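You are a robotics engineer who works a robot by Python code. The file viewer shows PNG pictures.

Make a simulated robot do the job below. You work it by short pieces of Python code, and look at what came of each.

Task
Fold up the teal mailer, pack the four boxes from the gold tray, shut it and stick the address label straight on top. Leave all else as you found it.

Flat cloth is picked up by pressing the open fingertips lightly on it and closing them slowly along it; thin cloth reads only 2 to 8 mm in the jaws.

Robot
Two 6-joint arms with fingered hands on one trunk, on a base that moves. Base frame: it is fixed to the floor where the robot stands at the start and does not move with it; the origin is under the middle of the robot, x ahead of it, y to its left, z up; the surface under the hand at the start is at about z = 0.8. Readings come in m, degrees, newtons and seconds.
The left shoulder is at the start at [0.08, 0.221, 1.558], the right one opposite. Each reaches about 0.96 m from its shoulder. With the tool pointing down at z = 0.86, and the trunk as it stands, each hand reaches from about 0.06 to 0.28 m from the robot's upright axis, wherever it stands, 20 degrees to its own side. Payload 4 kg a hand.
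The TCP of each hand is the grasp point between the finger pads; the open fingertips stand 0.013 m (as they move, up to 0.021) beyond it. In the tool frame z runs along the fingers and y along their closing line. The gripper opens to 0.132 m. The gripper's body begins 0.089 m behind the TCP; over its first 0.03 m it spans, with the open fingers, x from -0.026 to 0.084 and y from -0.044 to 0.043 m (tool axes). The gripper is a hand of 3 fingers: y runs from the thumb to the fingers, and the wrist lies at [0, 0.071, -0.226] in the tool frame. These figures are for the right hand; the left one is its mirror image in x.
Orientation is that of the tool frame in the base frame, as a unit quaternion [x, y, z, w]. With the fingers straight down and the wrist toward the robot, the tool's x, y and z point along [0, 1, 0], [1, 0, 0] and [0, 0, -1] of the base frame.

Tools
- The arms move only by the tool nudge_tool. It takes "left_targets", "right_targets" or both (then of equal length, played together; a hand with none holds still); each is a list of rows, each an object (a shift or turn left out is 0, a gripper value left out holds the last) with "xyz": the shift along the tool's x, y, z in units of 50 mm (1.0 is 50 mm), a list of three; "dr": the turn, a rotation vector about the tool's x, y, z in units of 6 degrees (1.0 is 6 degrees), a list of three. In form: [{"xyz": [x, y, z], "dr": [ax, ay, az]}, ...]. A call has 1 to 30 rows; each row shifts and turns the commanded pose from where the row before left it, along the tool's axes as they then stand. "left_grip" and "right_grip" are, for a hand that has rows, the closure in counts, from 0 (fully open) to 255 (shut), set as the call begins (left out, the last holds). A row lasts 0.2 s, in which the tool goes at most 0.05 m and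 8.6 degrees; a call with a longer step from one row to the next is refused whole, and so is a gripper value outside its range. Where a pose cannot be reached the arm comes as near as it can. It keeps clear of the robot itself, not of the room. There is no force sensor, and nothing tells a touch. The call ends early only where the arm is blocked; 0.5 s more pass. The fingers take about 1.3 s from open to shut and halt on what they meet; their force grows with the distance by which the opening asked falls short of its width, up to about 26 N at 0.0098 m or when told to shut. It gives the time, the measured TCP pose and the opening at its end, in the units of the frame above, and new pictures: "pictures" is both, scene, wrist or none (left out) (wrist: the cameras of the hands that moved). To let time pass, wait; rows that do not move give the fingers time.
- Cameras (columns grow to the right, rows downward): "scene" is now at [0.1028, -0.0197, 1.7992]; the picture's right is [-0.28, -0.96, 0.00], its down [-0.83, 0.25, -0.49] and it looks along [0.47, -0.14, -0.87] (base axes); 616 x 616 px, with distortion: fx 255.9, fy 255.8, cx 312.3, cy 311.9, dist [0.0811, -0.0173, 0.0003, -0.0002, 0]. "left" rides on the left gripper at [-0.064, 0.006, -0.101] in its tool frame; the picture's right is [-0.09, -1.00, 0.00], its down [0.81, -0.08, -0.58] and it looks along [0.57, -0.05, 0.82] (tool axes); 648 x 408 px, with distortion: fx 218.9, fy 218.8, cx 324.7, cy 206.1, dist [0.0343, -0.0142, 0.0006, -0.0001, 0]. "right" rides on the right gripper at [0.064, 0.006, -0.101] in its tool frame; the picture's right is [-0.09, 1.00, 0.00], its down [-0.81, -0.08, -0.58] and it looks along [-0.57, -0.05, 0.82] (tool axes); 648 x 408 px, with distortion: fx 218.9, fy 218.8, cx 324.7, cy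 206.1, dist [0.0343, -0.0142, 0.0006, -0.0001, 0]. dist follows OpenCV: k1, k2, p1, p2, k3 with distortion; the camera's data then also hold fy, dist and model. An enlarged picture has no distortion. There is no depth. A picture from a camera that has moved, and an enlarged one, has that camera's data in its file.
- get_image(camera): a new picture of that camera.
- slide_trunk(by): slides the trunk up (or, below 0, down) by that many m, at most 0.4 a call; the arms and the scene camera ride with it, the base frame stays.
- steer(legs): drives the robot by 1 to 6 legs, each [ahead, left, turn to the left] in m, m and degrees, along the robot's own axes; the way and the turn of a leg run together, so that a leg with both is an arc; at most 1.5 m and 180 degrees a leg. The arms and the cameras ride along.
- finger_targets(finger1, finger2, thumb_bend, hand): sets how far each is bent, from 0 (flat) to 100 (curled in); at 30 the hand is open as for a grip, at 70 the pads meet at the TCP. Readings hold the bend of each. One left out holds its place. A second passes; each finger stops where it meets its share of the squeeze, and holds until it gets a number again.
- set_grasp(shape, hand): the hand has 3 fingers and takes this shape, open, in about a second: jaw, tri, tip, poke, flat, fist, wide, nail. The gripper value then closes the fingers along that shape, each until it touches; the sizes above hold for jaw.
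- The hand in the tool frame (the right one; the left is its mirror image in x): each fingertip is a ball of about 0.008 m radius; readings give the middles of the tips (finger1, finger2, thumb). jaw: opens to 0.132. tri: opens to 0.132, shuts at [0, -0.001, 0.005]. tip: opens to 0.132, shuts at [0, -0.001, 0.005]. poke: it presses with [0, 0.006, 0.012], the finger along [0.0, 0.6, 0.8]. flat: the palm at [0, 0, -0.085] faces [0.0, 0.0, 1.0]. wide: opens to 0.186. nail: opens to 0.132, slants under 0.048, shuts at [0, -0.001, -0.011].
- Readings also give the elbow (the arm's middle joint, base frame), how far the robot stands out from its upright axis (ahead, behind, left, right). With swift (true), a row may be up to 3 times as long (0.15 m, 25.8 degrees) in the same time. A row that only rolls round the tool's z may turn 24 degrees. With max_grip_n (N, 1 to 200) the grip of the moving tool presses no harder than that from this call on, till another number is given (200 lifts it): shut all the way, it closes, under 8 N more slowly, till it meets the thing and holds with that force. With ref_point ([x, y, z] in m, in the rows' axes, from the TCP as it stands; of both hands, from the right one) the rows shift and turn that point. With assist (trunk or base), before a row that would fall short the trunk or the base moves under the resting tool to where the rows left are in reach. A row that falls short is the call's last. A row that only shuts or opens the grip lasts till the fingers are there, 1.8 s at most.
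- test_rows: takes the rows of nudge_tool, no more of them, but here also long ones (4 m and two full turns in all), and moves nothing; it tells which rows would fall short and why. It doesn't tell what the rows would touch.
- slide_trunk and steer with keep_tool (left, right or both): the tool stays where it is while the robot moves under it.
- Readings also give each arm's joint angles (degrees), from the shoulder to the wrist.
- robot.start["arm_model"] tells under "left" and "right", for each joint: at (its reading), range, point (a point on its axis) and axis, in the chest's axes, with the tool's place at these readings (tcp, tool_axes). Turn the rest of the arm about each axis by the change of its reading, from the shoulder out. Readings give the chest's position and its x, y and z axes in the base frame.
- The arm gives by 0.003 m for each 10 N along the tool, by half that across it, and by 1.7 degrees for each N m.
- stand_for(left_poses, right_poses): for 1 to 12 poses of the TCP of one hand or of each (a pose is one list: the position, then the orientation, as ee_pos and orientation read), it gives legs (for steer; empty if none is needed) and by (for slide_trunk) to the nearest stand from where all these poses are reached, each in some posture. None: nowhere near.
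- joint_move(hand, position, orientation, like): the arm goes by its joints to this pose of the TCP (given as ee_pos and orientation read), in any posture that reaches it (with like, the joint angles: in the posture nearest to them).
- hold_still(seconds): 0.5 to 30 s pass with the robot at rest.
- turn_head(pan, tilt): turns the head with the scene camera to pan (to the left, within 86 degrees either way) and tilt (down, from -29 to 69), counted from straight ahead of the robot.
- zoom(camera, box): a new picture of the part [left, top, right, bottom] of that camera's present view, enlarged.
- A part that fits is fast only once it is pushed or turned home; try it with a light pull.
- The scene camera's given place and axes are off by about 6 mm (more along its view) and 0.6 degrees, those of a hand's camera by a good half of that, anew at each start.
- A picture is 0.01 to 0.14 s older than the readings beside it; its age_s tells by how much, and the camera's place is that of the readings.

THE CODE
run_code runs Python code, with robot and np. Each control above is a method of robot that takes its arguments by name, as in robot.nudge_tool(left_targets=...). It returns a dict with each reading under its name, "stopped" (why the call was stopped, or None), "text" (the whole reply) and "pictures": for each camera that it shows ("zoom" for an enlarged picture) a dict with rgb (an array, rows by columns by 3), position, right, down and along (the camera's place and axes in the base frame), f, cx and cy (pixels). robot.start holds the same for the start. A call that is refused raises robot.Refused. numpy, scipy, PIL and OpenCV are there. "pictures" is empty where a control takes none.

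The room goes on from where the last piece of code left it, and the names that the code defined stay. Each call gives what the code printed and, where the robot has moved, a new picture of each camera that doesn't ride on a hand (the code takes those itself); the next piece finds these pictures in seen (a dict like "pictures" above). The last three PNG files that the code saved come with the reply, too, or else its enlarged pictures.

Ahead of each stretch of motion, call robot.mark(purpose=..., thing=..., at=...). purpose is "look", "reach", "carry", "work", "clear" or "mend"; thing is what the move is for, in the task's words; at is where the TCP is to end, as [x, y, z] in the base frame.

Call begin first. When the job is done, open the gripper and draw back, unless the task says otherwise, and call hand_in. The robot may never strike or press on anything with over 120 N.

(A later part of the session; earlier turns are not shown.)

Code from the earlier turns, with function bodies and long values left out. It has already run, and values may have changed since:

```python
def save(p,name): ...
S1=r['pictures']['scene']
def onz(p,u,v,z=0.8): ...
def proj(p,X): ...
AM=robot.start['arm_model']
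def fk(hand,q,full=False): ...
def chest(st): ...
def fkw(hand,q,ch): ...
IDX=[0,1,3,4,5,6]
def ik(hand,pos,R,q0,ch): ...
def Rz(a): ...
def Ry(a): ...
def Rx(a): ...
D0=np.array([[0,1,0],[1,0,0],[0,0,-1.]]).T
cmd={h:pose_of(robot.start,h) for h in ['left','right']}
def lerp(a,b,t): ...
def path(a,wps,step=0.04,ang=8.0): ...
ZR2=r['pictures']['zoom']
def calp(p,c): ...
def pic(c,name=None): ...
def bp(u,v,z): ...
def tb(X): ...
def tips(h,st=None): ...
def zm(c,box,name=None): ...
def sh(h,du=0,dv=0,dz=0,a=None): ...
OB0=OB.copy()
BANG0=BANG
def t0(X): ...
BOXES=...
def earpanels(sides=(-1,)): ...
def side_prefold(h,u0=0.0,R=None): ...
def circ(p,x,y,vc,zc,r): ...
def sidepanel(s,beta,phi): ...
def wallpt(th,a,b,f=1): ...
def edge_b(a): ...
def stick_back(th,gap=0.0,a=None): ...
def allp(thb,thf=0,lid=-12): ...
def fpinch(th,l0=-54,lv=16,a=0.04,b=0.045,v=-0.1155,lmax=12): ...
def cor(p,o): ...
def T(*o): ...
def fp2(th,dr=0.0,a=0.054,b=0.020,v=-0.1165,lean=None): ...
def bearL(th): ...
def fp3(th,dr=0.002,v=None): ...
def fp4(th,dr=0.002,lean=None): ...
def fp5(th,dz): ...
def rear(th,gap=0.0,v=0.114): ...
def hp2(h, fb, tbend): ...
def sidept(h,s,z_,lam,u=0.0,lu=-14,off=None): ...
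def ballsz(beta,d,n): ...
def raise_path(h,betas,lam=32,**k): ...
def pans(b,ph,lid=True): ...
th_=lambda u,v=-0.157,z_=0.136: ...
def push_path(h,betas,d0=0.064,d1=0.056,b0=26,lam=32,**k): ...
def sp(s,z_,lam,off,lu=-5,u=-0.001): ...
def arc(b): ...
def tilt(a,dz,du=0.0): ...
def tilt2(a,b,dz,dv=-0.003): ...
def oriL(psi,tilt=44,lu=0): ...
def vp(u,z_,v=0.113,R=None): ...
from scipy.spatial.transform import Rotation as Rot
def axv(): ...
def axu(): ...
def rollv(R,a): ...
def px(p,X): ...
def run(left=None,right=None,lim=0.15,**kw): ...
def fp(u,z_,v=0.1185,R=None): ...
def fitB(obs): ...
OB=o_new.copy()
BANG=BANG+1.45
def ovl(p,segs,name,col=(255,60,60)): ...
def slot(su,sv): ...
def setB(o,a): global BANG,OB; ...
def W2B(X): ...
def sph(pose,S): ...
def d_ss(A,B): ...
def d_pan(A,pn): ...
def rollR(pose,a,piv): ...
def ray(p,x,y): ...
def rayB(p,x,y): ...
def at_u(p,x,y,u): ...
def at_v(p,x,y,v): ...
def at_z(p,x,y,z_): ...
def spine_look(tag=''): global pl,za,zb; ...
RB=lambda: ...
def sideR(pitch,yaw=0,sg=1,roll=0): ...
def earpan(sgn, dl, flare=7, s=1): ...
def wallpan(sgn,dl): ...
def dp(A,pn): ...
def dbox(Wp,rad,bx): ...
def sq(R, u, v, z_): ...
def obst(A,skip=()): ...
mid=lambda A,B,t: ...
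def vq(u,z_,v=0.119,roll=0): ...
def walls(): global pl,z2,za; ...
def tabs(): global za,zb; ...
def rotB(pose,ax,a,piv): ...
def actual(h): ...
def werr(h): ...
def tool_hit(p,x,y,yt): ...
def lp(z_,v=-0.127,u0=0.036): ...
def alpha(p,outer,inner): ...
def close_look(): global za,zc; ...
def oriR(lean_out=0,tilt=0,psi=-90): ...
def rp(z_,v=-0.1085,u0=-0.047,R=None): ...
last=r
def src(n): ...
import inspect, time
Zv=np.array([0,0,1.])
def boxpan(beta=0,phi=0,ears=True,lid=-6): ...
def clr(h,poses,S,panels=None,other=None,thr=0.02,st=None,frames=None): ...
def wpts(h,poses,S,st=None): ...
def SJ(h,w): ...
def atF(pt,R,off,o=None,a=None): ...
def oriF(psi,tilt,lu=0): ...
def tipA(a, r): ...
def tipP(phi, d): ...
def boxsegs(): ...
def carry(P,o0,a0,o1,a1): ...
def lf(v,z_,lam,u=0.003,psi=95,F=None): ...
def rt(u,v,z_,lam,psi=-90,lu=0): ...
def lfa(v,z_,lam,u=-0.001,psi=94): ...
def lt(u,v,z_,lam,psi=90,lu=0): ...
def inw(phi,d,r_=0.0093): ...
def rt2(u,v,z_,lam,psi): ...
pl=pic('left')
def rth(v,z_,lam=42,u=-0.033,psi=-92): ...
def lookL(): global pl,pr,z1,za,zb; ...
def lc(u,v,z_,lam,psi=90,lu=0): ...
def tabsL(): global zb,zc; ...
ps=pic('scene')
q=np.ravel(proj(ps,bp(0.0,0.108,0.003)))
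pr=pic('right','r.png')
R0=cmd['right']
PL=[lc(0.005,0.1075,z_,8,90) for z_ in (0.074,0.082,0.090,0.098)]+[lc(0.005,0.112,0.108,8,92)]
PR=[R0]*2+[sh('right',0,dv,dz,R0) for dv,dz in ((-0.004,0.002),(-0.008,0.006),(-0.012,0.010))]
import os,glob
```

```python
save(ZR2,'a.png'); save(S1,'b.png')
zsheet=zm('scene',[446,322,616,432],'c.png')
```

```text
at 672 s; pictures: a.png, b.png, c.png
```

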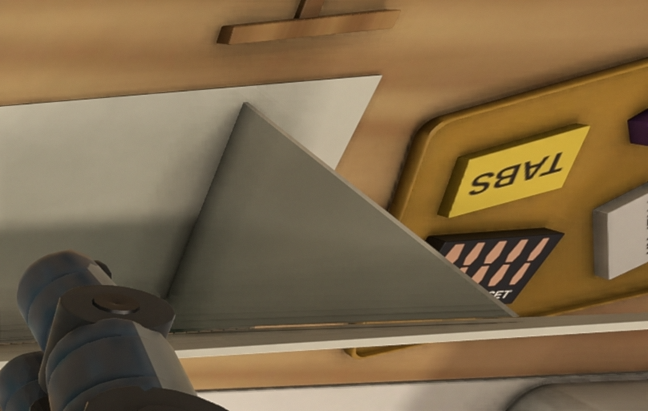

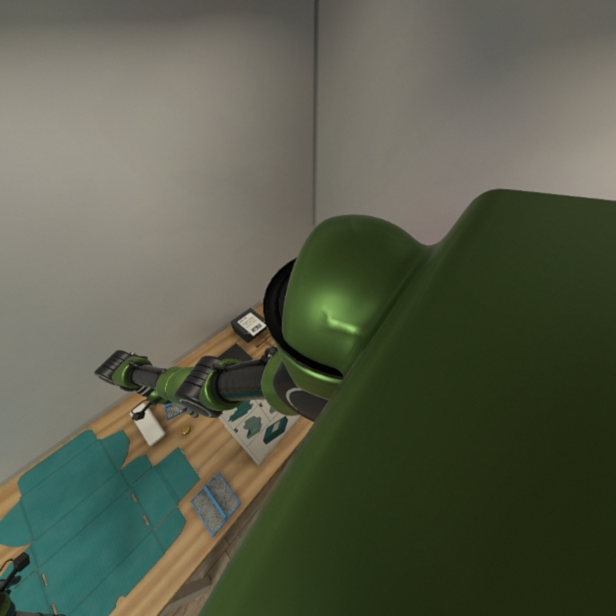

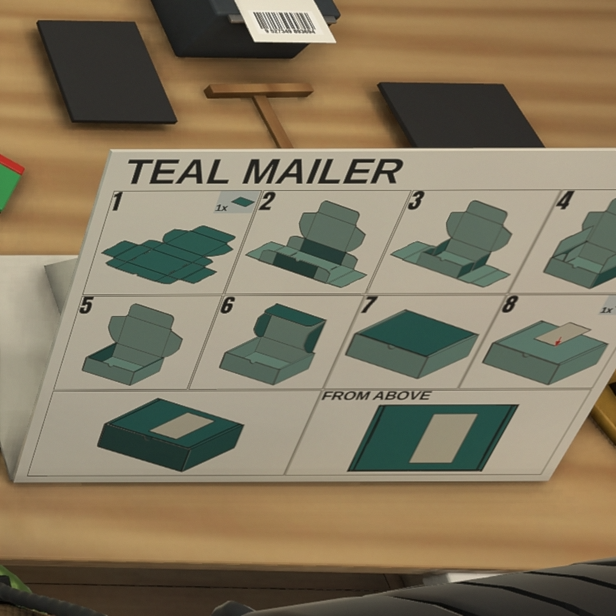

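```python
ZR2c=calp(ZR2,'right')
print('cam',ZR2c['position'],t0(ZR2c['position']))
for nm,pts,z_ in (('tabs',[(468,157),(590,123),(561,189),(447,216)],0.82),('set',[(445,237),(563,231),(512,302)],0.825),('white',[(606,207),(608,279)],0.83),('purple',[(630,120),(632,143)],0.83),('tray',[(428,122),(640,62),(390,215),(355,355),(640,312)],0.815),('easel',[(381,75),(517,316)],0.8)):
    print(nm,[np.round(t0(onz(ZR2c,x,y,z_))[0],3).tolist() for x,y in pts],[np.round(onz(ZR2c,x,y,z_)[:2],3).tolist() for x,y in pts[:1]])
ps=pic('scene')
for z_ in (0.2,0.3): print([np.round(Rz(21.1)@(onz(ps,x,y,z_)-np.array([0.1694,0.3167,0])),3).tolist() for x,y in ((312,462),(258,500),(371,500))])
print(t0([0.1694,0.3167,0.8]))
S0c_=calp(robot.start['pictures']['scene'],'scene')
for z_ in (0.6,0.7,0.75,0.8): print(z_,[np.round(t0(onz(S0c_,x,y,z_))[0],3).tolist() for x,y in ((424,417),(428,455))])
print(np.array(AM['right']['range'])[IDX])
```

```text
cam [ 0.5577 -0.2513  1.254 ] [[ 0.0763 -0.3899  0.454 ]]
tabs [[-0.06, -0.907, 0.02], [-0.043, -0.974, 0.02], [-0.088, -0.987, 0.02], [-0.102, -0.919, 0.02]] [[0.245, -0.685]]
set [[-0.116, -0.921, 0.025], [-0.118, -1.004, 0.025], [-0.176, -1.007, 0.025]] [[0.188, -0.678]]
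white [[-0.1, -1.015, 0.03], [-0.158, -1.059, 0.03]] [[0.17, -0.772]]
purple [[-0.041, -0.985, 0.03], [-0.056, -0.998, 0.03]] [[0.235, -0.765]]
tray [[-0.036, -0.871, 0.015], [-0.009, -0.985, 0.015], [-0.1, -0.882, 0.015], [-0.224, -0.922, 0.015], [-0.199, -1.132, 0.015]] [[0.281, -0.66]]
easel [[-0.007, -0.838, 0.0], [-0.204, -1.056, 0.0]] [[0.32, -0.64]]
[[0.236, 0.005, 0.2], [0.096, 0.247, 0.2], [0.096, -0.259, 0.2]]
[[0.227, 0.005, 0.3], [0.097, 0.23, 0.3], [0.097, -0.241, 0.3]]
[[-0.4896  0.0014  0.    ]]
0.6 [[-0.232, -0.799, -0.2], [-0.372, -0.793, -0.2]]
0.7 [[-0.249, -0.761, -0.1], [-0.377, -0.754, -0.1]]
0.75 [[-0.257, -0.741, -0.05], [-0.379, -0.735, -0.05]]
0.8 [[-0.266, -0.722, 0.0], [-0.382, -0.716, 0.0]]
[[-107.  107.]
 [ -66.  124.]
 [   2.  147.]
 [-164.  164.]
 [-115.  115.]
 [-172.  172.]]
at 672 s; pictures: none, as the robot has not moved
```

```python
z1=zm('scene',[265,280,385,400]); ovl(z1,boxsegs(),'o1.png')
def rob(st=None):
    x,y,h=(st or last)['robot x, y, heading']; return np.array([x,y,0.]),h
def rpose(a,l,z_,psi,lam,st=None,lu=0):
    o,h=rob(st); return (o+Rz(h)@np.array([a,l,z_]),Rz(h)@Ry(lu)@Rz(psi)@D0@Rx(lam))
def closedpan(lid=-6):
    o=boxpan(90,180,ears=False,lid=lid); return o
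TRr=rpose(0.36,-0.22,1.03,-110,15)
psi0=-72
W=[rt(-0.038,0.055,0.06,40,-75),rt(-0.055,0.02,0.12,34,-80),rt(-0.10,-0.04,0.19,24,-84),TRr]
PR=path(cmd['right'],W,step=0.035,ang=7)
Wl=[lt(-0.004,0.116,0.106,4,91),lt(-0.010,0.116,0.090,0,90),lt(-0.010,0.116,0.058,0,90)]
PL=[cmd['left']]*2+path(cmd['left'],Wl,step=0.011)
print(len(PR),len(PL))
clr('right',PR,SJ('right',0.018),closedpan(),other=wpts('left',PL,SJ('left',0.04)))
clr('left',PL,SJ('left',0.04),closedpan());
import itertools
_,_,pts=fkw('right',np.array(last['right_joint angles']),chest(last)); print(np.round(pts,3),np.linalg.norm(pts[3]-pts[1]),np.linalg.norm(pts[5]-pts[3]))
```

```text
14 8
right n 14 worst 0.0057 min [  -7.  -13.   81.   55. -115.   88.] max [ 26.   4. 140.  82. -74. 128.] end [  26.   -9.  140.   65. -115.  124.]
  clear: {'other': (0.0195, 0, 24), 'fw': (0.0174, 3, 9), 'lid': (0.0125, 0, 32), 'flapR': (0.0109, 0, 32), 'inner+1': (0.015, 0, 18)} jstep [6. 4. 8. 5. 6. 7.]
left n 8 worst 0.0000 min [ -11.   18.   82.   41. -112.   87.] max [  -8.   22.   87.   50. -107.   92.] end [ -11.   18.   82.   41. -107.   87.]
  clear: {'flapL': (0.0188, 0, 33), 'outer+1': (0.0153, 7, 0), 'inner+1': (0.0157, 7, 18)} jstep [1. 2. 4. 4. 1. 1.]
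[[ 0.161  0.083  1.509]
 [ 0.161  0.083  1.406]
 [ 0.176  0.079  1.294]
 [ 0.249  0.061  1.04 ]
 [ 0.349  0.036  0.987]
 [ 0.572 -0.019  0.954]
 [ 0.6    0.045  0.944]] 0.37689447851117763 0.344162100233633
at 672 s; pictures: o1.png
```

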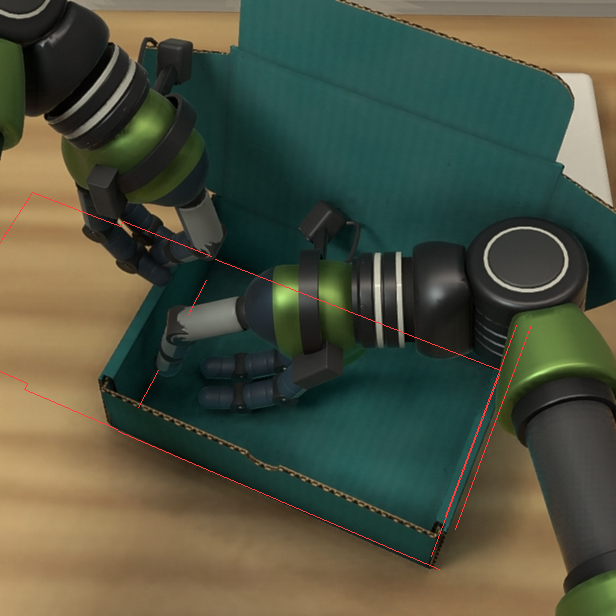

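```python
o,a,res=fitB([(z1,108,426,-0.0775,0.1175,0.0),(z1,434,567,-0.0775,-0.1185,0.0)]); print(tb(np.r_[o,0.8]),a-BANG,res)
setB(OB+0.0035*axv(),BANG)
TRr=rpose(0.40,-0.22,1.02,-110,12,lu=-28)
W=[rt(-0.038,0.052,0.06,40,-75),rt(-0.055,0.018,0.122,34,-80),rt(-0.09,-0.04,0.18,24,-84,-10),TRr]
PR=path(cmd['right'],W,step=0.035,ang=7)
Wl=[lt(-0.004,0.115,0.106,4,91),lt(-0.010,0.116,0.090,0,90),lt(-0.010,0.116,0.058,0,90)]
PL=[cmd['left']]*2+path(cmd['left'],Wl,step=0.011)
clr('right',PR,SJ('right',0.018),closedpan(),other=wpts('left',PL,SJ('left',0.04)))
robot.mark(purpose='reach',thing='teal mailer (left wall, to turn it square)',at=list(map(float,PL[-1][0])))
r=run(right=PR[:2],show=False)
r=run(left=PL[2:],right=PR[2:],left_grip=175,lim=0.4)
print(tips('left')); pl=pic('left'); z1=zm('scene',[265,280,385,400]); ovl(z1,boxsegs(),'o1.png'); ovl(pl,boxsegs(),'o3.png')
```

```text
[0.0014 0.0064 0.    ] -0.04133917457370018 [[ 1.3  1.3]
 [-1.3 -1.3]]
right n 14 worst 0.0000 min [ -9. -21.  81.  51. -98.  88.] max [ 29.   4. 141.  82. -74. 119.] end [ 29. -20. 141.  66. -98.  92.]
  clear: {'other': (0.0195, 0, 24), 'fw': (0.018, 3, 9), 'lid': (0.0133, 0, 32), 'flapR': (0.0109, 0, 32), 'inner+1': (0.0183, 0, 18)} jstep [7. 4. 9. 6. 4. 6.]
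left [0.6944 0.1816 0.8617] err [ 0.8  0.6 -1.7] 0.5deg w 0.0406 bend [58.0, 57.0, 58.0] q [-10.7, 18.3, 0.0, 82.3, 40.3, -106.9, 86.4]
right [ 0.4618 -0.0376  1.0206] err [-1.6 -5.2  0.6] 0.4deg w 0.018 bend [64.0, 64.0, 64.0] q [30.5, -19.8, 0.0, 141.0, 66.4, -98.9, 91.7]
t 676.7 stopped None
[[ 0.0006  0.1424  0.0573]
 [-0.0224  0.1435  0.0574]
 [-0.0115  0.0852  0.0572]]
at 677 s; pictures: scene, o1.png, o3.png
```

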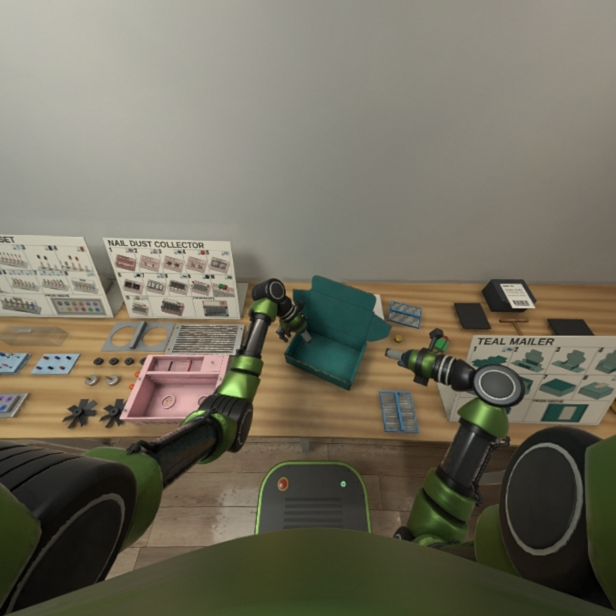

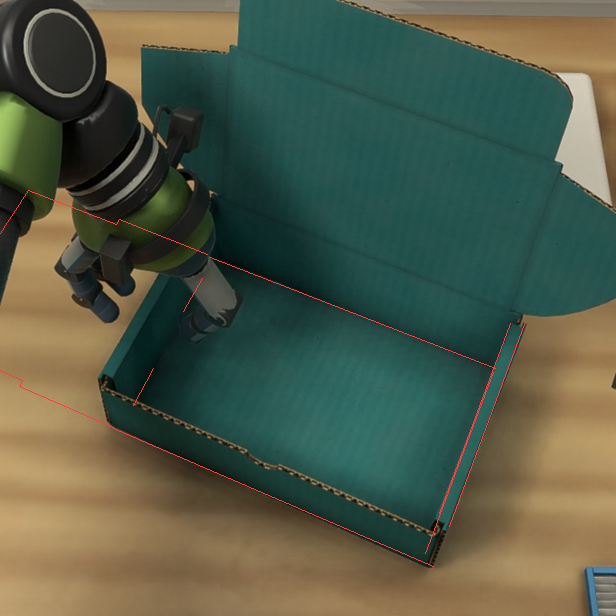

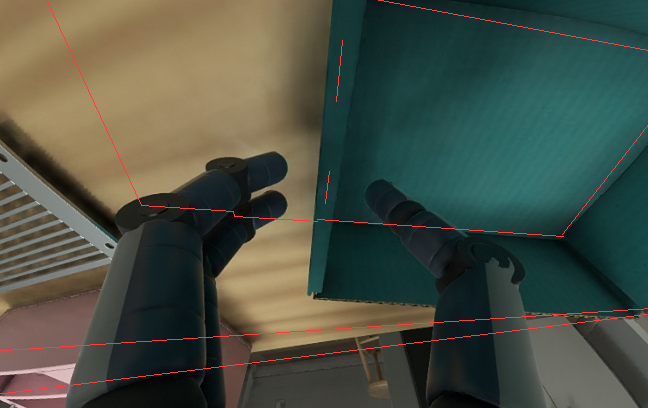

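```python
P0=cmd['left']
OBF=OB0+Rz(BANG0)@np.array([0.015,-0.06,0]); BANGF=BANG0
print(t0(OB))
W=[carry(P0,OB,BANG,OBF,BANGF)]
PL=path(P0,W,step=0.012,ang=4)
clr('left',PL,SJ('left',0.01))
robot.mark(purpose='carry',thing='teal mailer (turn it square)',at=list(map(float,PL[-1][0])))
r=run(left=[P0],left_grip=255,max_grip_n=15,show=False); print(last['left_grip_width'],last['time'])
r=run(left=PL)
setB(OBF,BANGF)
pl=pic('left'); z1=zm('scene',[265,270,385,390]); ovl(z1,boxsegs(),'o1.png'); ovl(pl,boxsegs(),'o3.png')
```

```text
[[ 0.0116 -0.0458  0.    ]]
left n 7 worst 0.0000 min [ -13.    8.   84.   39. -105.   90.] max [-11.  17.  97.  41. -93. 109.] end [-13.   8.  97.  39. -93. 109.]
  clear: {} jstep [0. 2. 2. 1. 2. 3.]
0.0063 678.6
left [0.6497 0.1883 0.8596] err [ 0.8 -0.6 -3.8] 0.5deg w 0.0051 bend [68.0, 67.0, 69.0] q [-12.8, 7.4, 0.0, 97.1, 38.8, -93.3, 108.9]
right [ 0.4616 -0.0374  1.0206] err [-1.8 -5.   0.6] 0.4deg w 0.018 bend [64.0, 64.0, 64.0] q [30.4, -19.7, 0.0, 141.0, 66.3, -98.8, 91.7]
t 680.5 stopped None
at 680 s; pictures: scene, o1.png, o3.png
```

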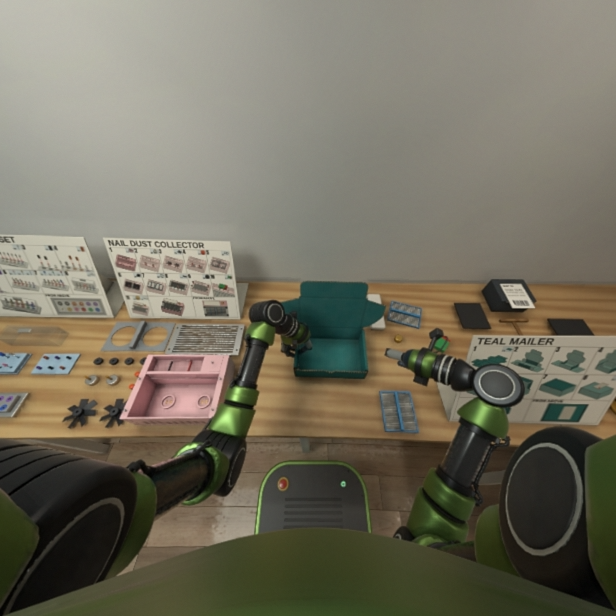

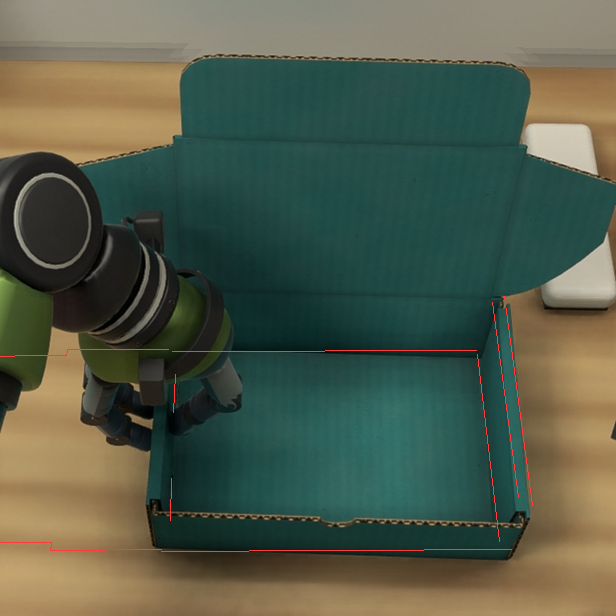

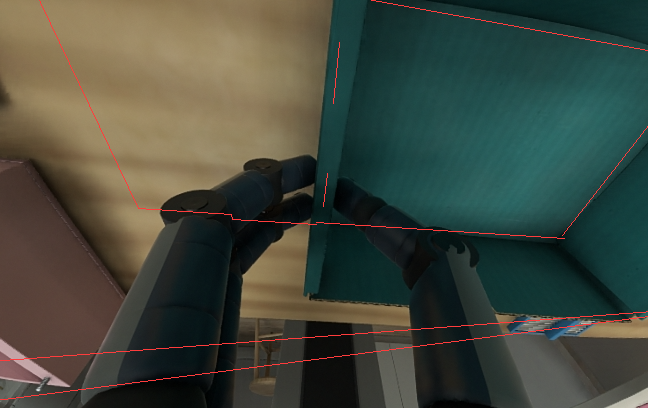

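```python
def w0(u,v,z_): return OB0+Rz(BANG0)@np.array([u,v,z_])
def o0(psi,lam=0,lu=0): return Rz(BANG0)@Ry(lu)@Rz(psi)@D0@Rx(lam)
def plist(P): return list(map(float,P[0]))+list(map(float,Rot.from_matrix(P[1]).as_quat()))
def show_stand(r):
    print(r['text'][:400])
    x,y,h=last['robot x, y, heading']; p=np.array([x,y,0.])
    for a,l,t in (r.get('legs') or []):
        s=np.sinc(np.radians(t)/2/np.pi); p=p+Rz(h+t/2)@np.array([a,l,0])*s; h+=t
    print('   -> W0',t0(p)[0][:2].round(3),'heading rel',round(h-BANG0,1))
bx=[(-0.07,-0.95),(-0.15,-0.97),(-0.14,-1.08),(-0.04,-1.05)]
for psi in (0,180):
    P=[plist((w0(u,v,0.03),o0(psi))) for u,v in bx]
    show_stand(robot.stand_for(right_poses=P)); show_stand(robot.stand_for(left_poses=P))
show_stand(robot.stand_for(left_poses=[plist((w0(u,v,0.03),o0(0))) for u,v in (bx[0],bx[3])],right_poses=[plist((w0(u,v,0.03),o0(180))) for u,v in (bx[1],bx[2])]))
show_stand(robot.stand_for(right_poses=[plist((w0(0.15,-0.70,0.10),o0(-90,0,-40)))]))
zf=zm('scene',[200,410,616,616],'a.png')
```

```text
legs: [[0.225, -0.45, 0.0], [0.0, 0.0, 15.0]]
by: 0.0
   -> W0 [-0.266 -0.449] heading rel 14.9
legs: [[0.075, -0.45, 0.0], [0.0, 0.0, -90.0]]
by: 0.0
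   -> W0 [-0.416 -0.449] heading rel -90.1
legs: [[0.075, -0.375, 0.0]]
by: -0.1
   -> W0 [-0.415 -0.374] heading rel -0.1
legs: [[-0.15, -0.675, 0.0], [0.0, 0.0, -60.0]]
by: -0.1
   -> W0 [-0.641 -0.673] heading rel -60.1
legs: None
by: None
   -> W0 [-0.49   0.001] heading rel -0.1
legs: [[0.075, -0.225, 0.0]]
by: 0.0
   -> W0 [-0.415 -0.224] heading rel -0.1
at 680 s; pictures: scene, a.png
```

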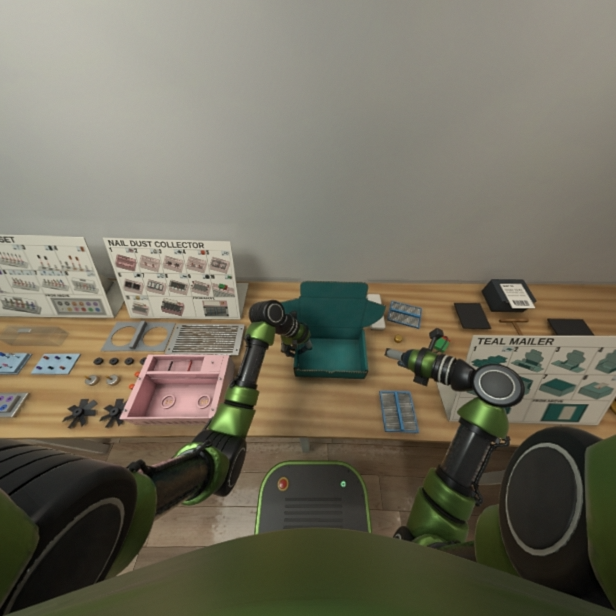

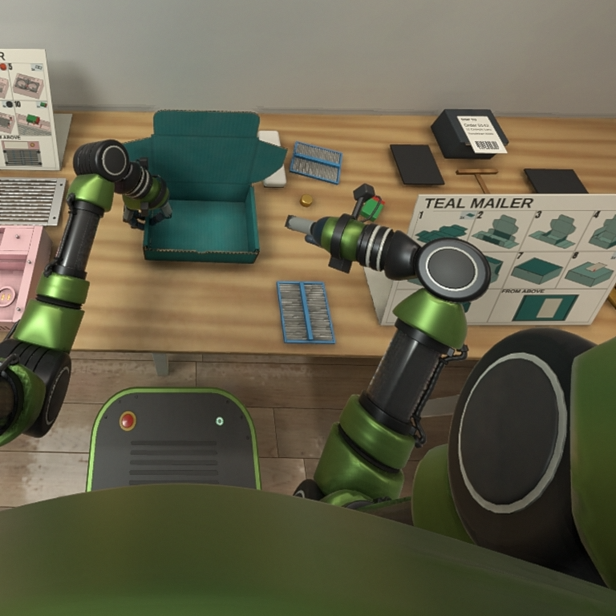

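```python
def fake(u,v,hd,dz=0):
    st=dict(last); p=w0(u,v,0); h=BANG0+hd; o,h0=rob()
    M=Rz(h-h0); c,A=chest(last)
    st['chest position']=list(np.r_[p[:2],0]+M@(c-o)+np.array([0,0,dz])); st['chest axes']=(M@A).T.tolist(); st['robot x, y, heading']=[p[0],p[1],h]; return st
def reach(h,P,st,q0=None):
    q,e=ik(h,P[0],P[1],q0 if q0 is not None else [0,10,0,80,40,-80,90],chest(st)); return q[IDX].round(),e
for (u,v,hd,dz) in ((-0.45,-0.33,0,0),(-0.45,-0.33,0,-0.08),(-0.45,-0.38,0,-0.08),(-0.42,-0.35,5,-0.05),(-0.42,-0.35,-5,-0.05)):
    st=fake(u,v,hd,dz); print('stand',u,v,hd,dz)
    for (a,b) in bx:
        o=[]
        for psi in (-90,-135,-180,-200):
            q,e=reach('right',(w0(a,b,0.025),o0(psi)),st,[-55,-20,0,40,30,-70,60]); o.append((psi,'ok' if e<1e-3 else round(e,3)))
        print('   box',a,b,o,q)
    for (a,b) in ((0.04,0.0),(0.04,-0.11),(-0.02,0.0)):
        o=[]
        for psi in (0,-45,-90,-135,-180):
            q,e=reach('right',(w0(a,b,0.03),o0(psi)),st,[50,-20,0,40,30,-70,120]); o.append((psi,q[[0,2,4,5]].tolist() if e<1e-3 else round(e,3)))
        print('   in',a,b,o)
```

```text
stand -0.45 -0.33 0 0
   box -0.07 -0.95 [(-90, 0.118), (-135, 'ok'), (-180, 'ok'), (-200, 0.13)] [-107.  -66.   32. -106.  -58.   72.]
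   box -0.15 -0.97 [(-90, 0.091), (-135, 'ok'), (-180, 'ok'), (-200, 0.119)] [-107.  -66.   26. -126.  -54.   90.]
   box -0.14 -1.08 [(-90, 0.076), (-135, 0.133), (-180, 'ok'), (-200, 0.059)] [-107.  -66.   16. -130.  -48.   94.]
   box -0.04 -1.05 [(-90, 0.112), (-135, 0.139), (-180, 'ok'), (-200, 0.093)] [-107.  -66.   21. -109.  -53.   78.]
   in 0.04 0.0 [(0, 0.064), (-45, 0.195), (-90, 0.17), (-135, 0.137), (-180, 0.118)]
   in 0.04 -0.11 [(0, 0.016), (-45, [-40.0, 38.0, -85.0, 80.0]), (-90, [-42.0, 60.0, -64.0, 124.0]), (-135, 0.023), (-180, [-52.0, 59.0, 66.0, 60.0])]
   in -0.02 0.0 [(0, 0.161), (-45, 0.158), (-90, 0.134), (-135, 0.1), (-180, 0.075)]
stand -0.45 -0.33 0 -0.08
   box -0.07 -0.95 [(-90, 0.338), (-135, 'ok'), (-180, 'ok'), (-200, 0.161)] [-107.  -66.   14. -122.  -71.   99.]
   box -0.15 -0.97 [(-90, 0.117), (-135, 0.015), (-180, 'ok'), (-200, 0.147)] [-107.  -63.    2. -138.  -74.  111.]
   box -0.14 -1.08 [(-90, 0.086), (-135, 0.171), (-180, 'ok'), (-200, 0.083)] [-107.  -66.    2. -140.  -63.  109.]
   box -0.04 -1.05 [(-90, 0.123), (-135, 0.179), (-180, 'ok'), (-200, 0.11)] [-107.  -64.    2. -122.  -65.  101.]
   in 0.04 0.0 [(0, 0.2), (-45, 0.197), (-90, 0.174), (-135, 0.141), (-180, 0.117)]
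   in 0.04 -0.11 [(0, [-42.0, 31.0, -113.0, 47.0]), (-45, [-40.0, 57.0, -98.0, 90.0]), (-90, [-42.0, 73.0, -76.0, 131.0]), (-135, 0.028), (-180, [-52.0, 73.0, 77.0, 52.0])]
   in -0.02 0.0 [(0, 0.163), (-45, 0.163), (-90, 0.144), (-135, 0.11), (-180, 0.08)]
stand -0.45 -0.38 0 -0.08
   box -0.07 -0.95 [(-90, 0.33), (-135, 'ok'), (-180, 'ok'), (-200, 0.21)] [-107.  -66.   83.  -52.  -96.  -15.]
   box -0.15 -0.97 [(-90, 0.306), (-135, 0.017), (-180, 'ok'), (-200, 0.202)] [-107.  -66.   96.  -39. -105.  -35.]
   box -0.14 -1.08 [(-90, 0.097), (-135, 0.002), (-180, 'ok'), (-200, 0.112)] [-107.  -65.    2. -138.  -68.  110.]
   box -0.04 -1.05 [(-90, 0.136), (-135, 'ok'), (-180, 'ok'), (-200, 0.137)] [-107.  -62.    2. -121.  -70.  101.]
   in 0.04 0.0 [(0, 0.195), (-45, 0.187), (-90, 0.16), (-135, 0.127), (-180, 0.108)]
   in 0.04 -0.11 [(0, 0.015), (-45, [-44.0, 41.0, -90.0, 88.0]), (-90, [-45.0, 63.0, -70.0, 132.0]), (-135, 0.165), (-180, 0.18)]
   in -0.02 0.0 [(0, 0.157), (-45, 0.15), (-90, 0.125), (-135, 0.09), (-180, 0.066)]
stand -0.42 -0.35 5 -0.05
   box -0.07 -0.95 [(-90, 0.12), (-135, 'ok'), (-180, 'ok'), (-200, 0.149)] [-107.  -66.   16. -135.  -63.  108.]
   box -0.15 -0.97 [(-90, 0.11), (-135, 0.018), (-180, 'ok'), (-200, 0.153)] [ -98.  -66.   18. -136.  -68.  101.]
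   box -0.14 -1.08 [(-90, 0.074), (-135, 'ok'), (-180, 'ok'), (-200, 0.089)] [ -98.  -63.    2. -139.  -65.  104.]
   box -0.04 -1.05 [(-90, 0.097), (-135, 'ok'), (-180, 'ok'), (-200, 0.088)] [-107.  -63.    2. -137.  -59.  111.]
   in 0.04 0.0 [(0, 0.036), (-45, 0.005), (-90, 0.175), (-135, 0.142), (-180, 0.12)]
   in 0.04 -0.11 [(0, [-41.0, 40.0, -113.0, 51.0]), (-45, [-39.0, 62.0, -94.0, 93.0]), (-90, [-41.0, 76.0, -72.0, 134.0]), (-135, 0.041), (-180, [-52.0, 73.0, 77.0, 58.0])]
   in -0.02 0.0 [(0, 0.164), (-45, 0.164), (-90, 0.142), (-135, 0.108), (-180, 0.08)]
stand -0.42 -0.35 -5 -0.05
   box -0.07 -0.95 [(-90, 0.065), (-135, 'ok'), (-180, 'ok'), (-200, 'ok')] [ 52.   6. 101.  23. -74. 144.]
   box -0.15 -0.97 [(-90, 0.293), (-135, 0.006), (-180, 'ok'), (-200, 'ok')] [ 63.   3. 104.  29. -80. 134.]
   box -0.14 -1.08 [(-90, 0.089), (-135, 0.159), (-180, 'ok'), (-200, 'ok')] [ 67.  20.  83.  31. -77. 128.]
   box -0.04 -1.05 [(-90, 0.145), (-135, 'ok'), (-180, 'ok'), (-200, 'ok')] [ 55.  22.  79.  26. -70. 138.]
   in 0.04 0.0 [(0, 0.16), (-45, 0.146), (-90, 0.124), (-135, 0.087), (-180, 0.064)]
   in 0.04 -0.11 [(0, 0.008), (-45, [-48.0, 47.0, -91.0, 87.0]), (-90, 0.169), (-135, 0.135), (-180, 0.103)]
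   in -0.02 0.0 [(0, 0.114), (-45, 0.11), (-90, 0.09), (-135, 0.058), (-180, 0.026)]
at 680 s; pictures: none, as the robot has not moved
```

```python
am=AM['right']
for k in am: print(k,np.round(am[k],3).tolist() if not isinstance(am[k],(str,dict)) else am[k])
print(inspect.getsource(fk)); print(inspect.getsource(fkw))
def seeds():
    for q1 in (-50,0):
        for q2 in (-40,10,50):
            for q5,q6,q7 in ((0,-70,90),(70,-70,90),(-70,-70,60),(0,-70,-60),(90,50,60),(-90,50,100),(130,50,-60)):
                yield [q1,q2,0,60,q5,q6,q7]
def sols(h,P,st):
    out=[]
    for s in seeds():
        if h=='left': pass
        q,e=ik(h,P[0],P[1],s,chest(st))
        if e<1e-3 and not any(np.abs(q-o).max()<3 for o in out): out.append(q)
    return [q[IDX].round().tolist() for q in out]
st=fake(-0.45,-0.33,0,0)
t_=time.time()
for psi in (-90,-135,-180):
    print(psi,sols('right',(w0(-0.07,-0.95,0.025),o0(psi)),st))
    print(psi,'in',sols('right',(w0(0.0,-0.06,0.03),o0(psi)),st))
print(time.time()-t_)
```

```text
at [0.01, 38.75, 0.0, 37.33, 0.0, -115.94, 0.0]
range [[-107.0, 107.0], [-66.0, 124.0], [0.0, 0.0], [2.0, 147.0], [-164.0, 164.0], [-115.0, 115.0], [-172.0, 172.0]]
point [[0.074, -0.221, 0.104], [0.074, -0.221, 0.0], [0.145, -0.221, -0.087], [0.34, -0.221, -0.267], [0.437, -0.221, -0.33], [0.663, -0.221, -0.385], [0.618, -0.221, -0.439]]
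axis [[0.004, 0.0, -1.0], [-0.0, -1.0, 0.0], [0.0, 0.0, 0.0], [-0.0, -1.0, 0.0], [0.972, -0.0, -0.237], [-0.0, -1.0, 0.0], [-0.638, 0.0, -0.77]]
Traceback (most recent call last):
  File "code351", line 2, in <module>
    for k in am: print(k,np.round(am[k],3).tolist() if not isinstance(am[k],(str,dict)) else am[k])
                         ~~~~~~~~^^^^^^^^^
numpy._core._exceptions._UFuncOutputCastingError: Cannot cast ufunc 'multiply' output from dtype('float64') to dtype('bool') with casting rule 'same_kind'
at 680 s; pictures: none, as the robot has not moved
```

```python
def sol(h,P,st,prefer=None):
    c,A=chest(st); d=A.T@(P[0]-c)-np.array([0.074,-0.221 if h=='right' else 0.221,0]); yaw=np.degrees(np.arctan2(d[1],d[0]))
    q1=-yaw if h=='right' else yaw; out=[]
    for q5,q6,q7 in ((0,-70,90),(50,-70,120),(-50,-70,-90),(0,-80,0),(20,-70,165),(-20,-70,-165)):
        q,e=ik(h,P[0],P[1],[q1,15,0,70,q5,q6,q7],chest(st))
        if e<1e-3 and not any(np.abs(q-o).max()<3 for o in out): out.append(q)
    return [q[IDX].round().astype(int).tolist() for q in out]
for (u,v,hd,dz) in ((-0.45,-0.33,0,0),(-0.45,-0.33,0,0.08),(-0.43,-0.36,8,0.04)):
    st=fake(u,v,hd,dz); print('stand',u,v,hd,dz)
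    for (a,b) in (bx[0],bx[2],bx[3]):
        print('   box',a,b,[(psi,sol('right',(w0(a,b,0.025),o0(psi)),st)) for psi in (-90,-135,-180)])
    for (a,b) in ((0.04,0.0),(0.04,-0.11),(-0.02,0.0)):
        print('   in',a,b,[(psi,sol('right',(w0(a,b,0.03),o0(psi)),st)) for psi in (0,-90,-180)])
```

```text
stand -0.45 -0.33 0 0
   box -0.07 -0.95 [(-90, []), (-135, [[60, 21, 72, 39, -102, 80], [60, 21, 72, -141, 102, -100]]), (-180, [[59, 12, 84, 35, -76, 118]])]
   box -0.14 -1.08 [(-90, []), (-135, [[72, 42, 38, 35, -98, 62], [72, 42, 38, -145, 99, -118]]), (-180, [[73, 28, 61, 39, -78, 103], [73, 28, 61, -141, 78, -77]])]
   box -0.04 -1.05 [(-90, []), (-135, [[62, 46, 30, 38, -90, 68], [62, 46, 30, -142, 90, -112]]), (-180, [[62, 31, 57, 37, -71, 111], [62, 31, 57, -143, 71, -69]])]
   in 0.04 0.0 [(0, []), (-90, []), (-180, [])]
   in 0.04 -0.11 [(0, []), (-90, [[-42, 29, 60, 32, -64, 124]]), (-180, [[-52, 30, 59, -34, -66, -120]])]
   in -0.02 0.0 [(0, []), (-90, [[-54, 39, 43, 29, -52, 132]]), (-180, [[-63, 47, 28, -40, -61, -102]])]
stand -0.45 -0.33 0 0.08
   box -0.07 -0.95 [(-90, [[57, 36, 33, 21, -104, 32], [57, 36, 33, -159, 104, -148]]), (-135, [[60, 24, 53, 38, -90, 71], [60, 24, 53, -142, 90, -109]]), (-180, [[59, 14, 69, 37, -65, 110], [59, 14, 69, -143, 65, -70]])]
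   box -0.14 -1.08 [(-90, []), (-135, []), (-180, [[73, 34, 37, 43, -65, 91], [73, 34, 37, -137, 65, -89]])]
   box -0.04 -1.05 [(-90, []), (-135, []), (-180, [[62, 38, 30, 43, -55, 97], [62, 38, 30, -137, 55, -83]])]
   in 0.04 0.0 [(0, []), (-90, []), (-180, [])]
   in 0.04 -0.11 [(0, []), (-90, [[-42, 35, 36, 39, -49, 112], [-42, 35, 36, -141, 49, -68]]), (-180, [[-52, 36, 34, -41, -51, -107]])]
   in -0.02 0.0 [(0, []), (-90, []), (-180, [])]
stand -0.43 -0.36 8 0.04
   box -0.07 -0.95 [(-90, []), (-135, [[72, 15, 74, 38, -102, 74], [72, 15, 74, -142, 102, -106]]), (-180, [[72, 6, 85, 37, -75, 112], [72, 6, 85, -143, 75, -68]])]
   box -0.14 -1.08 [(-90, []), (-135, [[84, 36, 41, 34, -99, 57], [84, 36, 41, -146, 99, -123]]), (-180, [[85, 24, 61, 40, -78, 97], [85, 24, 62, -140, 78, -83]])]
   box -0.04 -1.05 [(-90, []), (-135, [[74, 37, 39, 37, -92, 65], [74, 37, 39, -143, 92, -115]]), (-180, [[74, 24, 60, 38, -71, 106], [74, 24, 61, -142, 71, -74]])]
   in 0.04 0.0 [(0, []), (-90, []), (-180, [])]
   in 0.04 -0.11 [(0, []), (-90, [[-39, 26, 59, 32, -57, 126]]), (-180, [[-49, 28, 55, -37, -64, -112]])]
   in -0.02 0.0 [(0, []), (-90, [[-51, 39, 37, 29, -44, 133]]), (-180, [])]
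at 680 s; pictures: none, as the robot has not moved
```

```python
pl=pic('left','l.png'); pr=pic('right','r.png')
for (u,v,hd,dz) in ((-0.45,-0.30,18,0),(-0.46,-0.30,25,0),(-0.46,-0.30,25,-0.05)):
    st=fake(u,v,hd,dz); print('stand',u,v,hd,dz)
    for (a,b) in (bx[0],bx[2],bx[3]):
        print('   box',a,b,[(psi,sol('right',(w0(a,b,0.025),o0(psi)),st)[:1]) for psi in (-90,-135,-180,90)])
    for (a,b) in ((0.05,0.01),(0.05,-0.13),(-0.02,0.01)):
        print('   in',a,b,[(psi,sol('right',(w0(a,b,0.03),o0(psi)),st)[:1]) for psi in (0,-90,-180)])
```

```text
stand -0.45 -0.3 18 0
   box -0.07 -0.95 [(-90, []), (-135, [[88, 27, 63, 37, -105, 71]]), (-180, [[88, 17, 78, 38, -81, 109]]), (90, [[76, 12, 85, -22, -63, -144]])]
   box -0.14 -1.08 [(-90, []), (-135, []), (-180, [[98, 39, 42, 40, -77, 92]]), (90, [[90, 27, 62, -15, -52, -157]])]
   box -0.04 -1.05 [(-90, []), (-135, []), (-180, [[88, 38, 44, 40, -71, 100]]), (90, [[79, 30, 58, -23, -54, -143]])]
   in 0.05 0.01 [(0, []), (-90, [[-32, 30, 59, 29, -60, 132]]), (-180, [[-42, 33, 53, -37, -68, -112]])]
   in 0.05 -0.13 [(0, []), (-90, [[-21, 12, 85, 32, -73, 126]]), (-180, [[-33, 12, 85, -32, -73, -126]])]
   in -0.02 0.01 [(0, [[-36, 45, 33, 32, -102, 54]]), (-90, [[-38, 22, 72, 24, -61, 140]]), (-180, [[-48, 27, 64, -37, -76, -109]])]
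stand -0.46 -0.3 25 0
   box -0.07 -0.95 [(-90, []), (-135, [[96, 30, 59, 37, -105, 68]]), (-180, [[97, 20, 74, 38, -81, 107]]), (90, [[86, 13, 83, -21, -62, -147]])]
   box -0.14 -1.08 [(-90, []), (-135, []), (-180, [[107, 45, 31, 41, -74, 87]]), (90, [[99, 30, 58, -14, -50, -158]])]
   box -0.04 -1.05 [(-90, []), (-135, []), (-180, [[97, 42, 36, 41, -70, 96]]), (90, [[88, 32, 55, -22, -52, -145]])]
   in 0.05 0.01 [(0, []), (-90, [[-25, 25, 66, 28, -62, 133]]), (-180, [[-35, 29, 61, -36, -71, -114]])]
   in 0.05 -0.13 [(0, []), (-90, [[-13, 9, 89, 32, -74, 126]]), (-180, [[-26, 9, 90, -31, -73, -127]])]
   in -0.02 0.01 [(0, [[-29, 38, 46, 33, -107, 57]]), (-90, [[-31, 18, 77, 24, -63, 141]]), (-180, [[-42, 23, 70, -37, -78, -110]])]
stand -0.46 -0.3 25 -0.05
   box -0.07 -0.95 [(-90, []), (-135, [[96, 29, 68, 38, -112, 74]]), (-180, [[97, 20, 82, 38, -88, 112]]), (90, [[86, 14, 91, -20, -69, -150]])]
   box -0.14 -1.08 [(-90, []), (-135, []), (-180, [[107, 41, 47, 40, -84, 95]]), (90, [[99, 29, 67, -12, -59, -161]])]
   box -0.04 -1.05 [(-90, []), (-135, []), (-180, [[97, 39, 50, 39, -78, 104]]), (90, [[88, 31, 64, -20, -60, -149]])]
   in 0.05 0.01 [(0, [[-24, 48, 36, 31, -110, 53]]), (-90, [[-25, 25, 75, 26, -70, 137]]), (-180, [[-35, 28, 70, -35, -78, -119]])]
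   in 0.05 -0.13 [(0, []), (-90, [[-13, 10, 97, 31, -81, 130]]), (-180, [[-26, 10, 97, -30, -80, -131]])]
   in -0.02 0.01 [(0, [[-29, 36, 57, 35, -115, 63]]), (-90, [[-31, 18, 85, 23, -70, 145]]), (-180, [[-42, 23, 78, -36, -84, -115]])]
at 680 s; pictures: l.png, r.png
```

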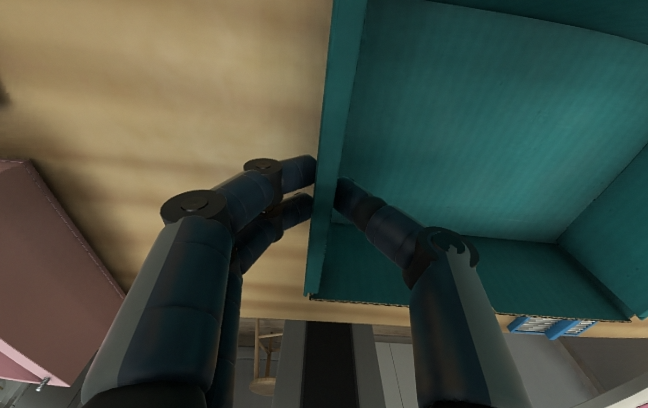

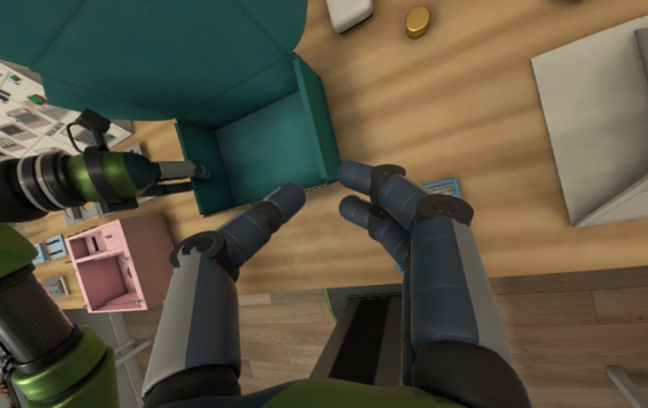

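```python
o,h=rob()
for z_ in (0.2,0.3): print(z_,[np.round(Rz(-h)@(onz(pr,x,y,z_)-o),3).tolist() for x,y in ((375,298),(348,298),(328,292))])
for z_ in (0.0,): print('white table foot',t0(onz(pr,610,368,0.02)))
STP=(-0.455,-0.30,18); stP=fake(*STP,0)
def back(P,st):   # pose that, after the drive, lands on P
    o1,h1=rob(st); o0_,h0=rob(); M=Rz(h0-h1); return (o0_+M@(P[0]-o1),M@P[1])
HT=(w0(-0.13,-0.93,0.22),o0(-175,0,0))
HT0=back(HT,stP); print('before drive',t0(HT0[0]),sol('right',HT,stP))
for lam,lu,z_ in ((0,0,0.2),(15,0,0.22),(25,0,0.25)):
    HT=(w0(-0.15,-0.93,z_),o0(-180,lam,lu)); print(lam,z_,sol('right',HT,stP),t0(back(HT,stP)[0]))
```

```text
0.2 [[-0.105, 0.023, 0.2], [-0.096, 0.152, 0.2], [-0.059, 0.247, 0.2]]
0.3 [[-0.051, -0.01, 0.3], [-0.043, 0.106, 0.3], [-0.01, 0.191, 0.3]]
white table foot [[-1.0419 -0.7652 -0.78  ]]
before drive [[-0.3767 -0.6985  0.22  ]] [[93, 21, 107, 43, -112, 122]]
0 0.2 [[96, 18, 108, 42, -109, 122]] [[-0.3957 -0.6922  0.2   ]]
15 0.22 [[103, 16, 109, 58, -106, 122]] [[-0.3957 -0.6922  0.22  ]]
25 0.25 [[107, 16, 109, 69, -104, 123], [107, 16, 110, -111, 104, -57]] [[-0.3957 -0.6922  0.25  ]]
at 680 s; pictures: none, as the robot has not moved
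```

```python
def ik_path(h,P,st,q0):
    s=dict(st); q=np.zeros(7); q[IDX]=q0; s[h+'_joint angles']=list(q); return s
def tiltto(R,dirw,a):   # fingers swing toward the horizontal direction dirw (W0 angle) by a
    d=Rz(BANG0+dirw)@np.array([1.,0,0]); ax=np.cross(-Zv,d); return Rot.from_rotvec(np.radians(a)*ax).as_matrix()@R
BOXES['wtable']=([-0.9,-1.3,-0.5],[-0.26,-0.72,0.06])
for STP,dz in (((-0.42,-0.32,12),0),((-0.42,-0.32,12),0.06),((-0.40,-0.33,10),0.10)):
    st=fake(*STP,dz); print(STP,dz)
    for (a,b) in (bx[0],bx[2],bx[3]):
        print('   box',a,b,[(psi,sol('right',(w0(a,b,0.025),o0(psi)),st)[:1]) for psi in (-135,-180,90)])
    for (a,b) in ((0.05,0.01),(0.05,-0.13),(-0.02,0.01)):
        print('   in',a,b,[(psi,sol('right',(w0(a,b,0.03),o0(psi)),st)[:1]) for psi in (-90,-180)])
    A0=(w0(-0.07,-0.95,0.03),o0(-180)); A1=(w0(-0.08,-0.94,0.15),o0(-180))
    M1=(w0(-0.06,-0.82,0.31),tiltto(o0(-170),-55,25)); M2=(w0(0.03,-0.60,0.33),tiltto(o0(-145),-15,30)); M3=(w0(0.03,-0.36,0.28),tiltto(o0(-115),25,22))
    B1=(w0(-0.01,-0.14,0.15),o0(-92)); B0=(w0(0.0,-0.10,0.03),o0(-90))
    P=path(A0,[A1,M1,M2,M3,B1,B0],step=0.045,ang=8)
    s=ik_path('right',P,st,sol('right',A0,st)[0])
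    clr('right',P,SJ('right',0.05),closedpan(),st=s,thr=0.04)
```

```text
(-0.42, -0.32, 12) 0
   box -0.07 -0.95 [(-135, [[81, 21, 73, 38, -108, 73]]), (-180, [[81, 12, 85, 37, -83, 110]]), (90, [[69, 7, 92, -23, -65, -144]])]
   box -0.14 -1.08 [(-135, [[92, 46, 30, 32, -99, 54]]), (-180, [[93, 31, 57, 40, -82, 95]]), (90, [[84, 21, 72, -14, -56, -158]])]
   box -0.04 -1.05 [(-135, [[82, 45, 32, 36, -95, 62]]), (-180, [[82, 30, 58, 38, -76, 104]]), (90, [[72, 23, 69, -22, -58, -144]])]
   in 0.05 0.01 [(-90, [[-41, 34, 52, 28, -56, 133]]), (-180, [[-50, 40, 42, -38, -66, -107]])]
   in 0.05 -0.13 [(-90, [[-31, 15, 82, 30, -70, 129]]), (-180, [[-43, 16, 81, -33, -73, -122]])]
   in -0.02 0.01 [(-90, [[-47, 26, 65, 23, -58, 142]]), (-180, [[-56, 32, 55, -38, -74, -105]])]
right n 29 worst 0.0490 min [ -37.   -7.   85.   24. -105.  115.] max [ 82.  13. 147.  52. -67. 145.] end [-37.  13.  85.  27. -67. 136.]
  clear: {'bench': (0.017, 28, 0), 'easelR': (0.0134, 6, 18), 'lid': (0.0224, 28, 33), 'rwo': (0.0087, 27, 2), 'rwi': (0.0029, 27, 2), 'floor': (0.0145, 28, 0)} jstep [ 9.  4. 10.  4.  6.  4.]
(-0.42, -0.32, 12) 0.06
   box -0.07 -0.95 [(-135, [[81, 22, 60, 36, -99, 66]]), (-180, [[81, 12, 74, 39, -74, 104]]), (90, [[69, 7, 81, -25, -56, -139]])]
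   box -0.14 -1.08 [(-135, []), (-180, [[93, 35, 39, 42, -72, 87]]), (90, [[84, 23, 60, -17, -45, -154]])]
   box -0.04 -1.05 [(-135, []), (-180, [[82, 34, 41, 41, -66, 95]]), (90, [[72, 25, 55, -26, -48, -138]])]
   in 0.05 0.01 [(-90, [[-41, 40, 31, 35, -43, 123]]), (-180, [])]
   in 0.05 -0.13 [(-90, [[-31, 16, 71, 33, -61, 123]]), (-180, [[-43, 17, 69, -35, -65, -116]])]
   in -0.02 0.01 [(-90, [[-47, 28, 51, 27, -47, 136]]), (-180, [[-57, 37, 37, 138, 64, 84]])]
right n 29 worst 0.0226 min [-37. -19.  74.  25. -94. 109.] max [ 82.  13. 147.  47. -58. 141.] end [-37.  13.  74.  29. -58. 130.]
  clear: {'bench': (0.017, 28, 0), 'easelR': (0.0134, 6, 18), 'lid': (0.0224, 28, 33), 'rwo': (0.0087, 27, 2), 'rwi': (0.0029, 27, 2), 'floor': (0.0145, 28, 0)} jstep [ 9.  5. 11.  4.  7.  4.]
(-0.4, -0.33, 10) 0.1
   box -0.07 -0.95 [(-135, [[80, 21, 55, 36, -95, 62]]), (-180, [[80, 11, 70, 40, -70, 99]]), (90, [[68, 5, 76, -27, -50, -136]])]
   box -0.14 -1.08 [(-135, []), (-180, [[92, 37, 29, 44, -66, 79]]), (90, [[83, 22, 54, -18, -39, -152]])]
   box -0.04 -1.05 [(-135, []), (-180, [[81, 34, 33, 44, -61, 89]]), (90, [[71, 24, 50, -28, -42, -135]])]
   in 0.05 0.01 [(-90, []), (-180, [])]
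   in 0.05 -0.13 [(-90, [[-35, 17, 61, 35, -54, 120]]), (-180, [[-47, 19, 58, 142, 60, 71]])]
   in -0.02 0.01 [(-90, [[-51, 34, 34, 32, -36, 130]]), (-180, [])]
right n 29 worst 0.0090 min [-42. -28.  64.  23. -89. 104.] max [ 81.  15. 147.  45. -51. 141.] end [-42.  15.  64.  31. -51. 128.]
  clear: {'bench': (0.017, 28, 0), 'easelR': (0.0134, 6, 18), 'lid': (0.0224, 28, 33), 'rwo': (0.0087, 27, 2), 'rwi': (0.0029, 27, 2), 'floor': (0.0145, 28, 0)} jstep [ 9.  6. 12.  4.  7.  5.]
at 680 s; pictures: none, as the robot has not moved
```

```python
STP=(-0.42,-0.31,14); stP=fake(*STP,0)
HT=(w0(-0.11,-1.0,0.215),tiltto(o0(-180),-75,28)); print(sol('right',HT,stP))
HT0=back(HT,stP); print('before drive',t0(HT0[0]))
PR=path(cmd['right'],[(w0(-0.19,-0.50,0.235),lerp(cmd['right'],HT0,0.5)[1]),HT0],step=0.045,ang=7)
PKL=rpose(0.34,0.36,1.0,105,10,lu=-28)
Wl=[lt(-0.010,0.116,0.075,0,90),lt(-0.014,0.120,0.105,2,90),lt(-0.05,0.18,0.15,5,93,-8),PKL]
PL=[cmd['left']]*2+path(cmd['left'],Wl[:2],step=0.02)+path(Wl[1],Wl[2:],step=0.04)
clr('right',PR,SJ('right',0.13),closedpan(),thr=0.06); clr('left',PL,SJ('left',0.04),closedpan(),thr=0.04)
print(len(PL),len(PR))
robot.mark(purpose='reach',thing='boxes in the gold tray',at=list(map(float,HT0[0])))
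r=run(left=PL,right=PR,left_grip=175,right_grip=0,max_grip_n=200,lim=0.8)
pr=pic('right','r.png'); zB=zm('scene',[265,270,385,390]); ovl(zB,boxsegs(),'o1.png')
```

```text
[[91, 9, 115, 40, -87, 104], [91, 9, 115, -140, 87, -76]]
before drive [[-0.3573 -0.7434  0.215 ]]
right n 14 worst 0.0000 min [  37.  -21.  115.   40. -106.   92.] max [ 91.   9. 143.  66. -87. 104.] end [ 91.   9. 115.  40. -87. 104.]
  clear: {'easelR': (0.049, 5, 18)} jstep [8. 3. 5. 4. 4. 2.]
left n 15 worst 0.0351 min [ -13.  -16.   97.   39. -115.   75.] max [ 57.   8. 135.  69. -93. 113.] end [  57.  -16.  134.   69. -115.   75.]
  clear: {'lid': (0.0271, 0, 33), 'flapL': (0.025, 0, 33), 'outer+1': (0.0153, 2, 9), 'inner+1': (0.0157, 2, 18)} jstep [10.  4.  7.  4.  4.  5.]
15 14
left [0.6251 0.4378 0.9827] err [  9.  -92.4 -17.3] 8.5deg w 0.0406 bend [58.0, 57.0, 58.0] q [37.5, -13.8, 0.0, 134.4, 63.2, -114.9, 85.4]
right [ 0.0631 -0.4091  1.0181] err [36.9 17.   3.1] 6.8deg w 0.1311 bend [30.0, 30.0, 30.0] q [90.5, 7.2, 0.0, 119.0, 43.8, -91.6, 102.5]
t 683.8 stopped None
at 684 s; pictures: scene, r.png, o1.png
```

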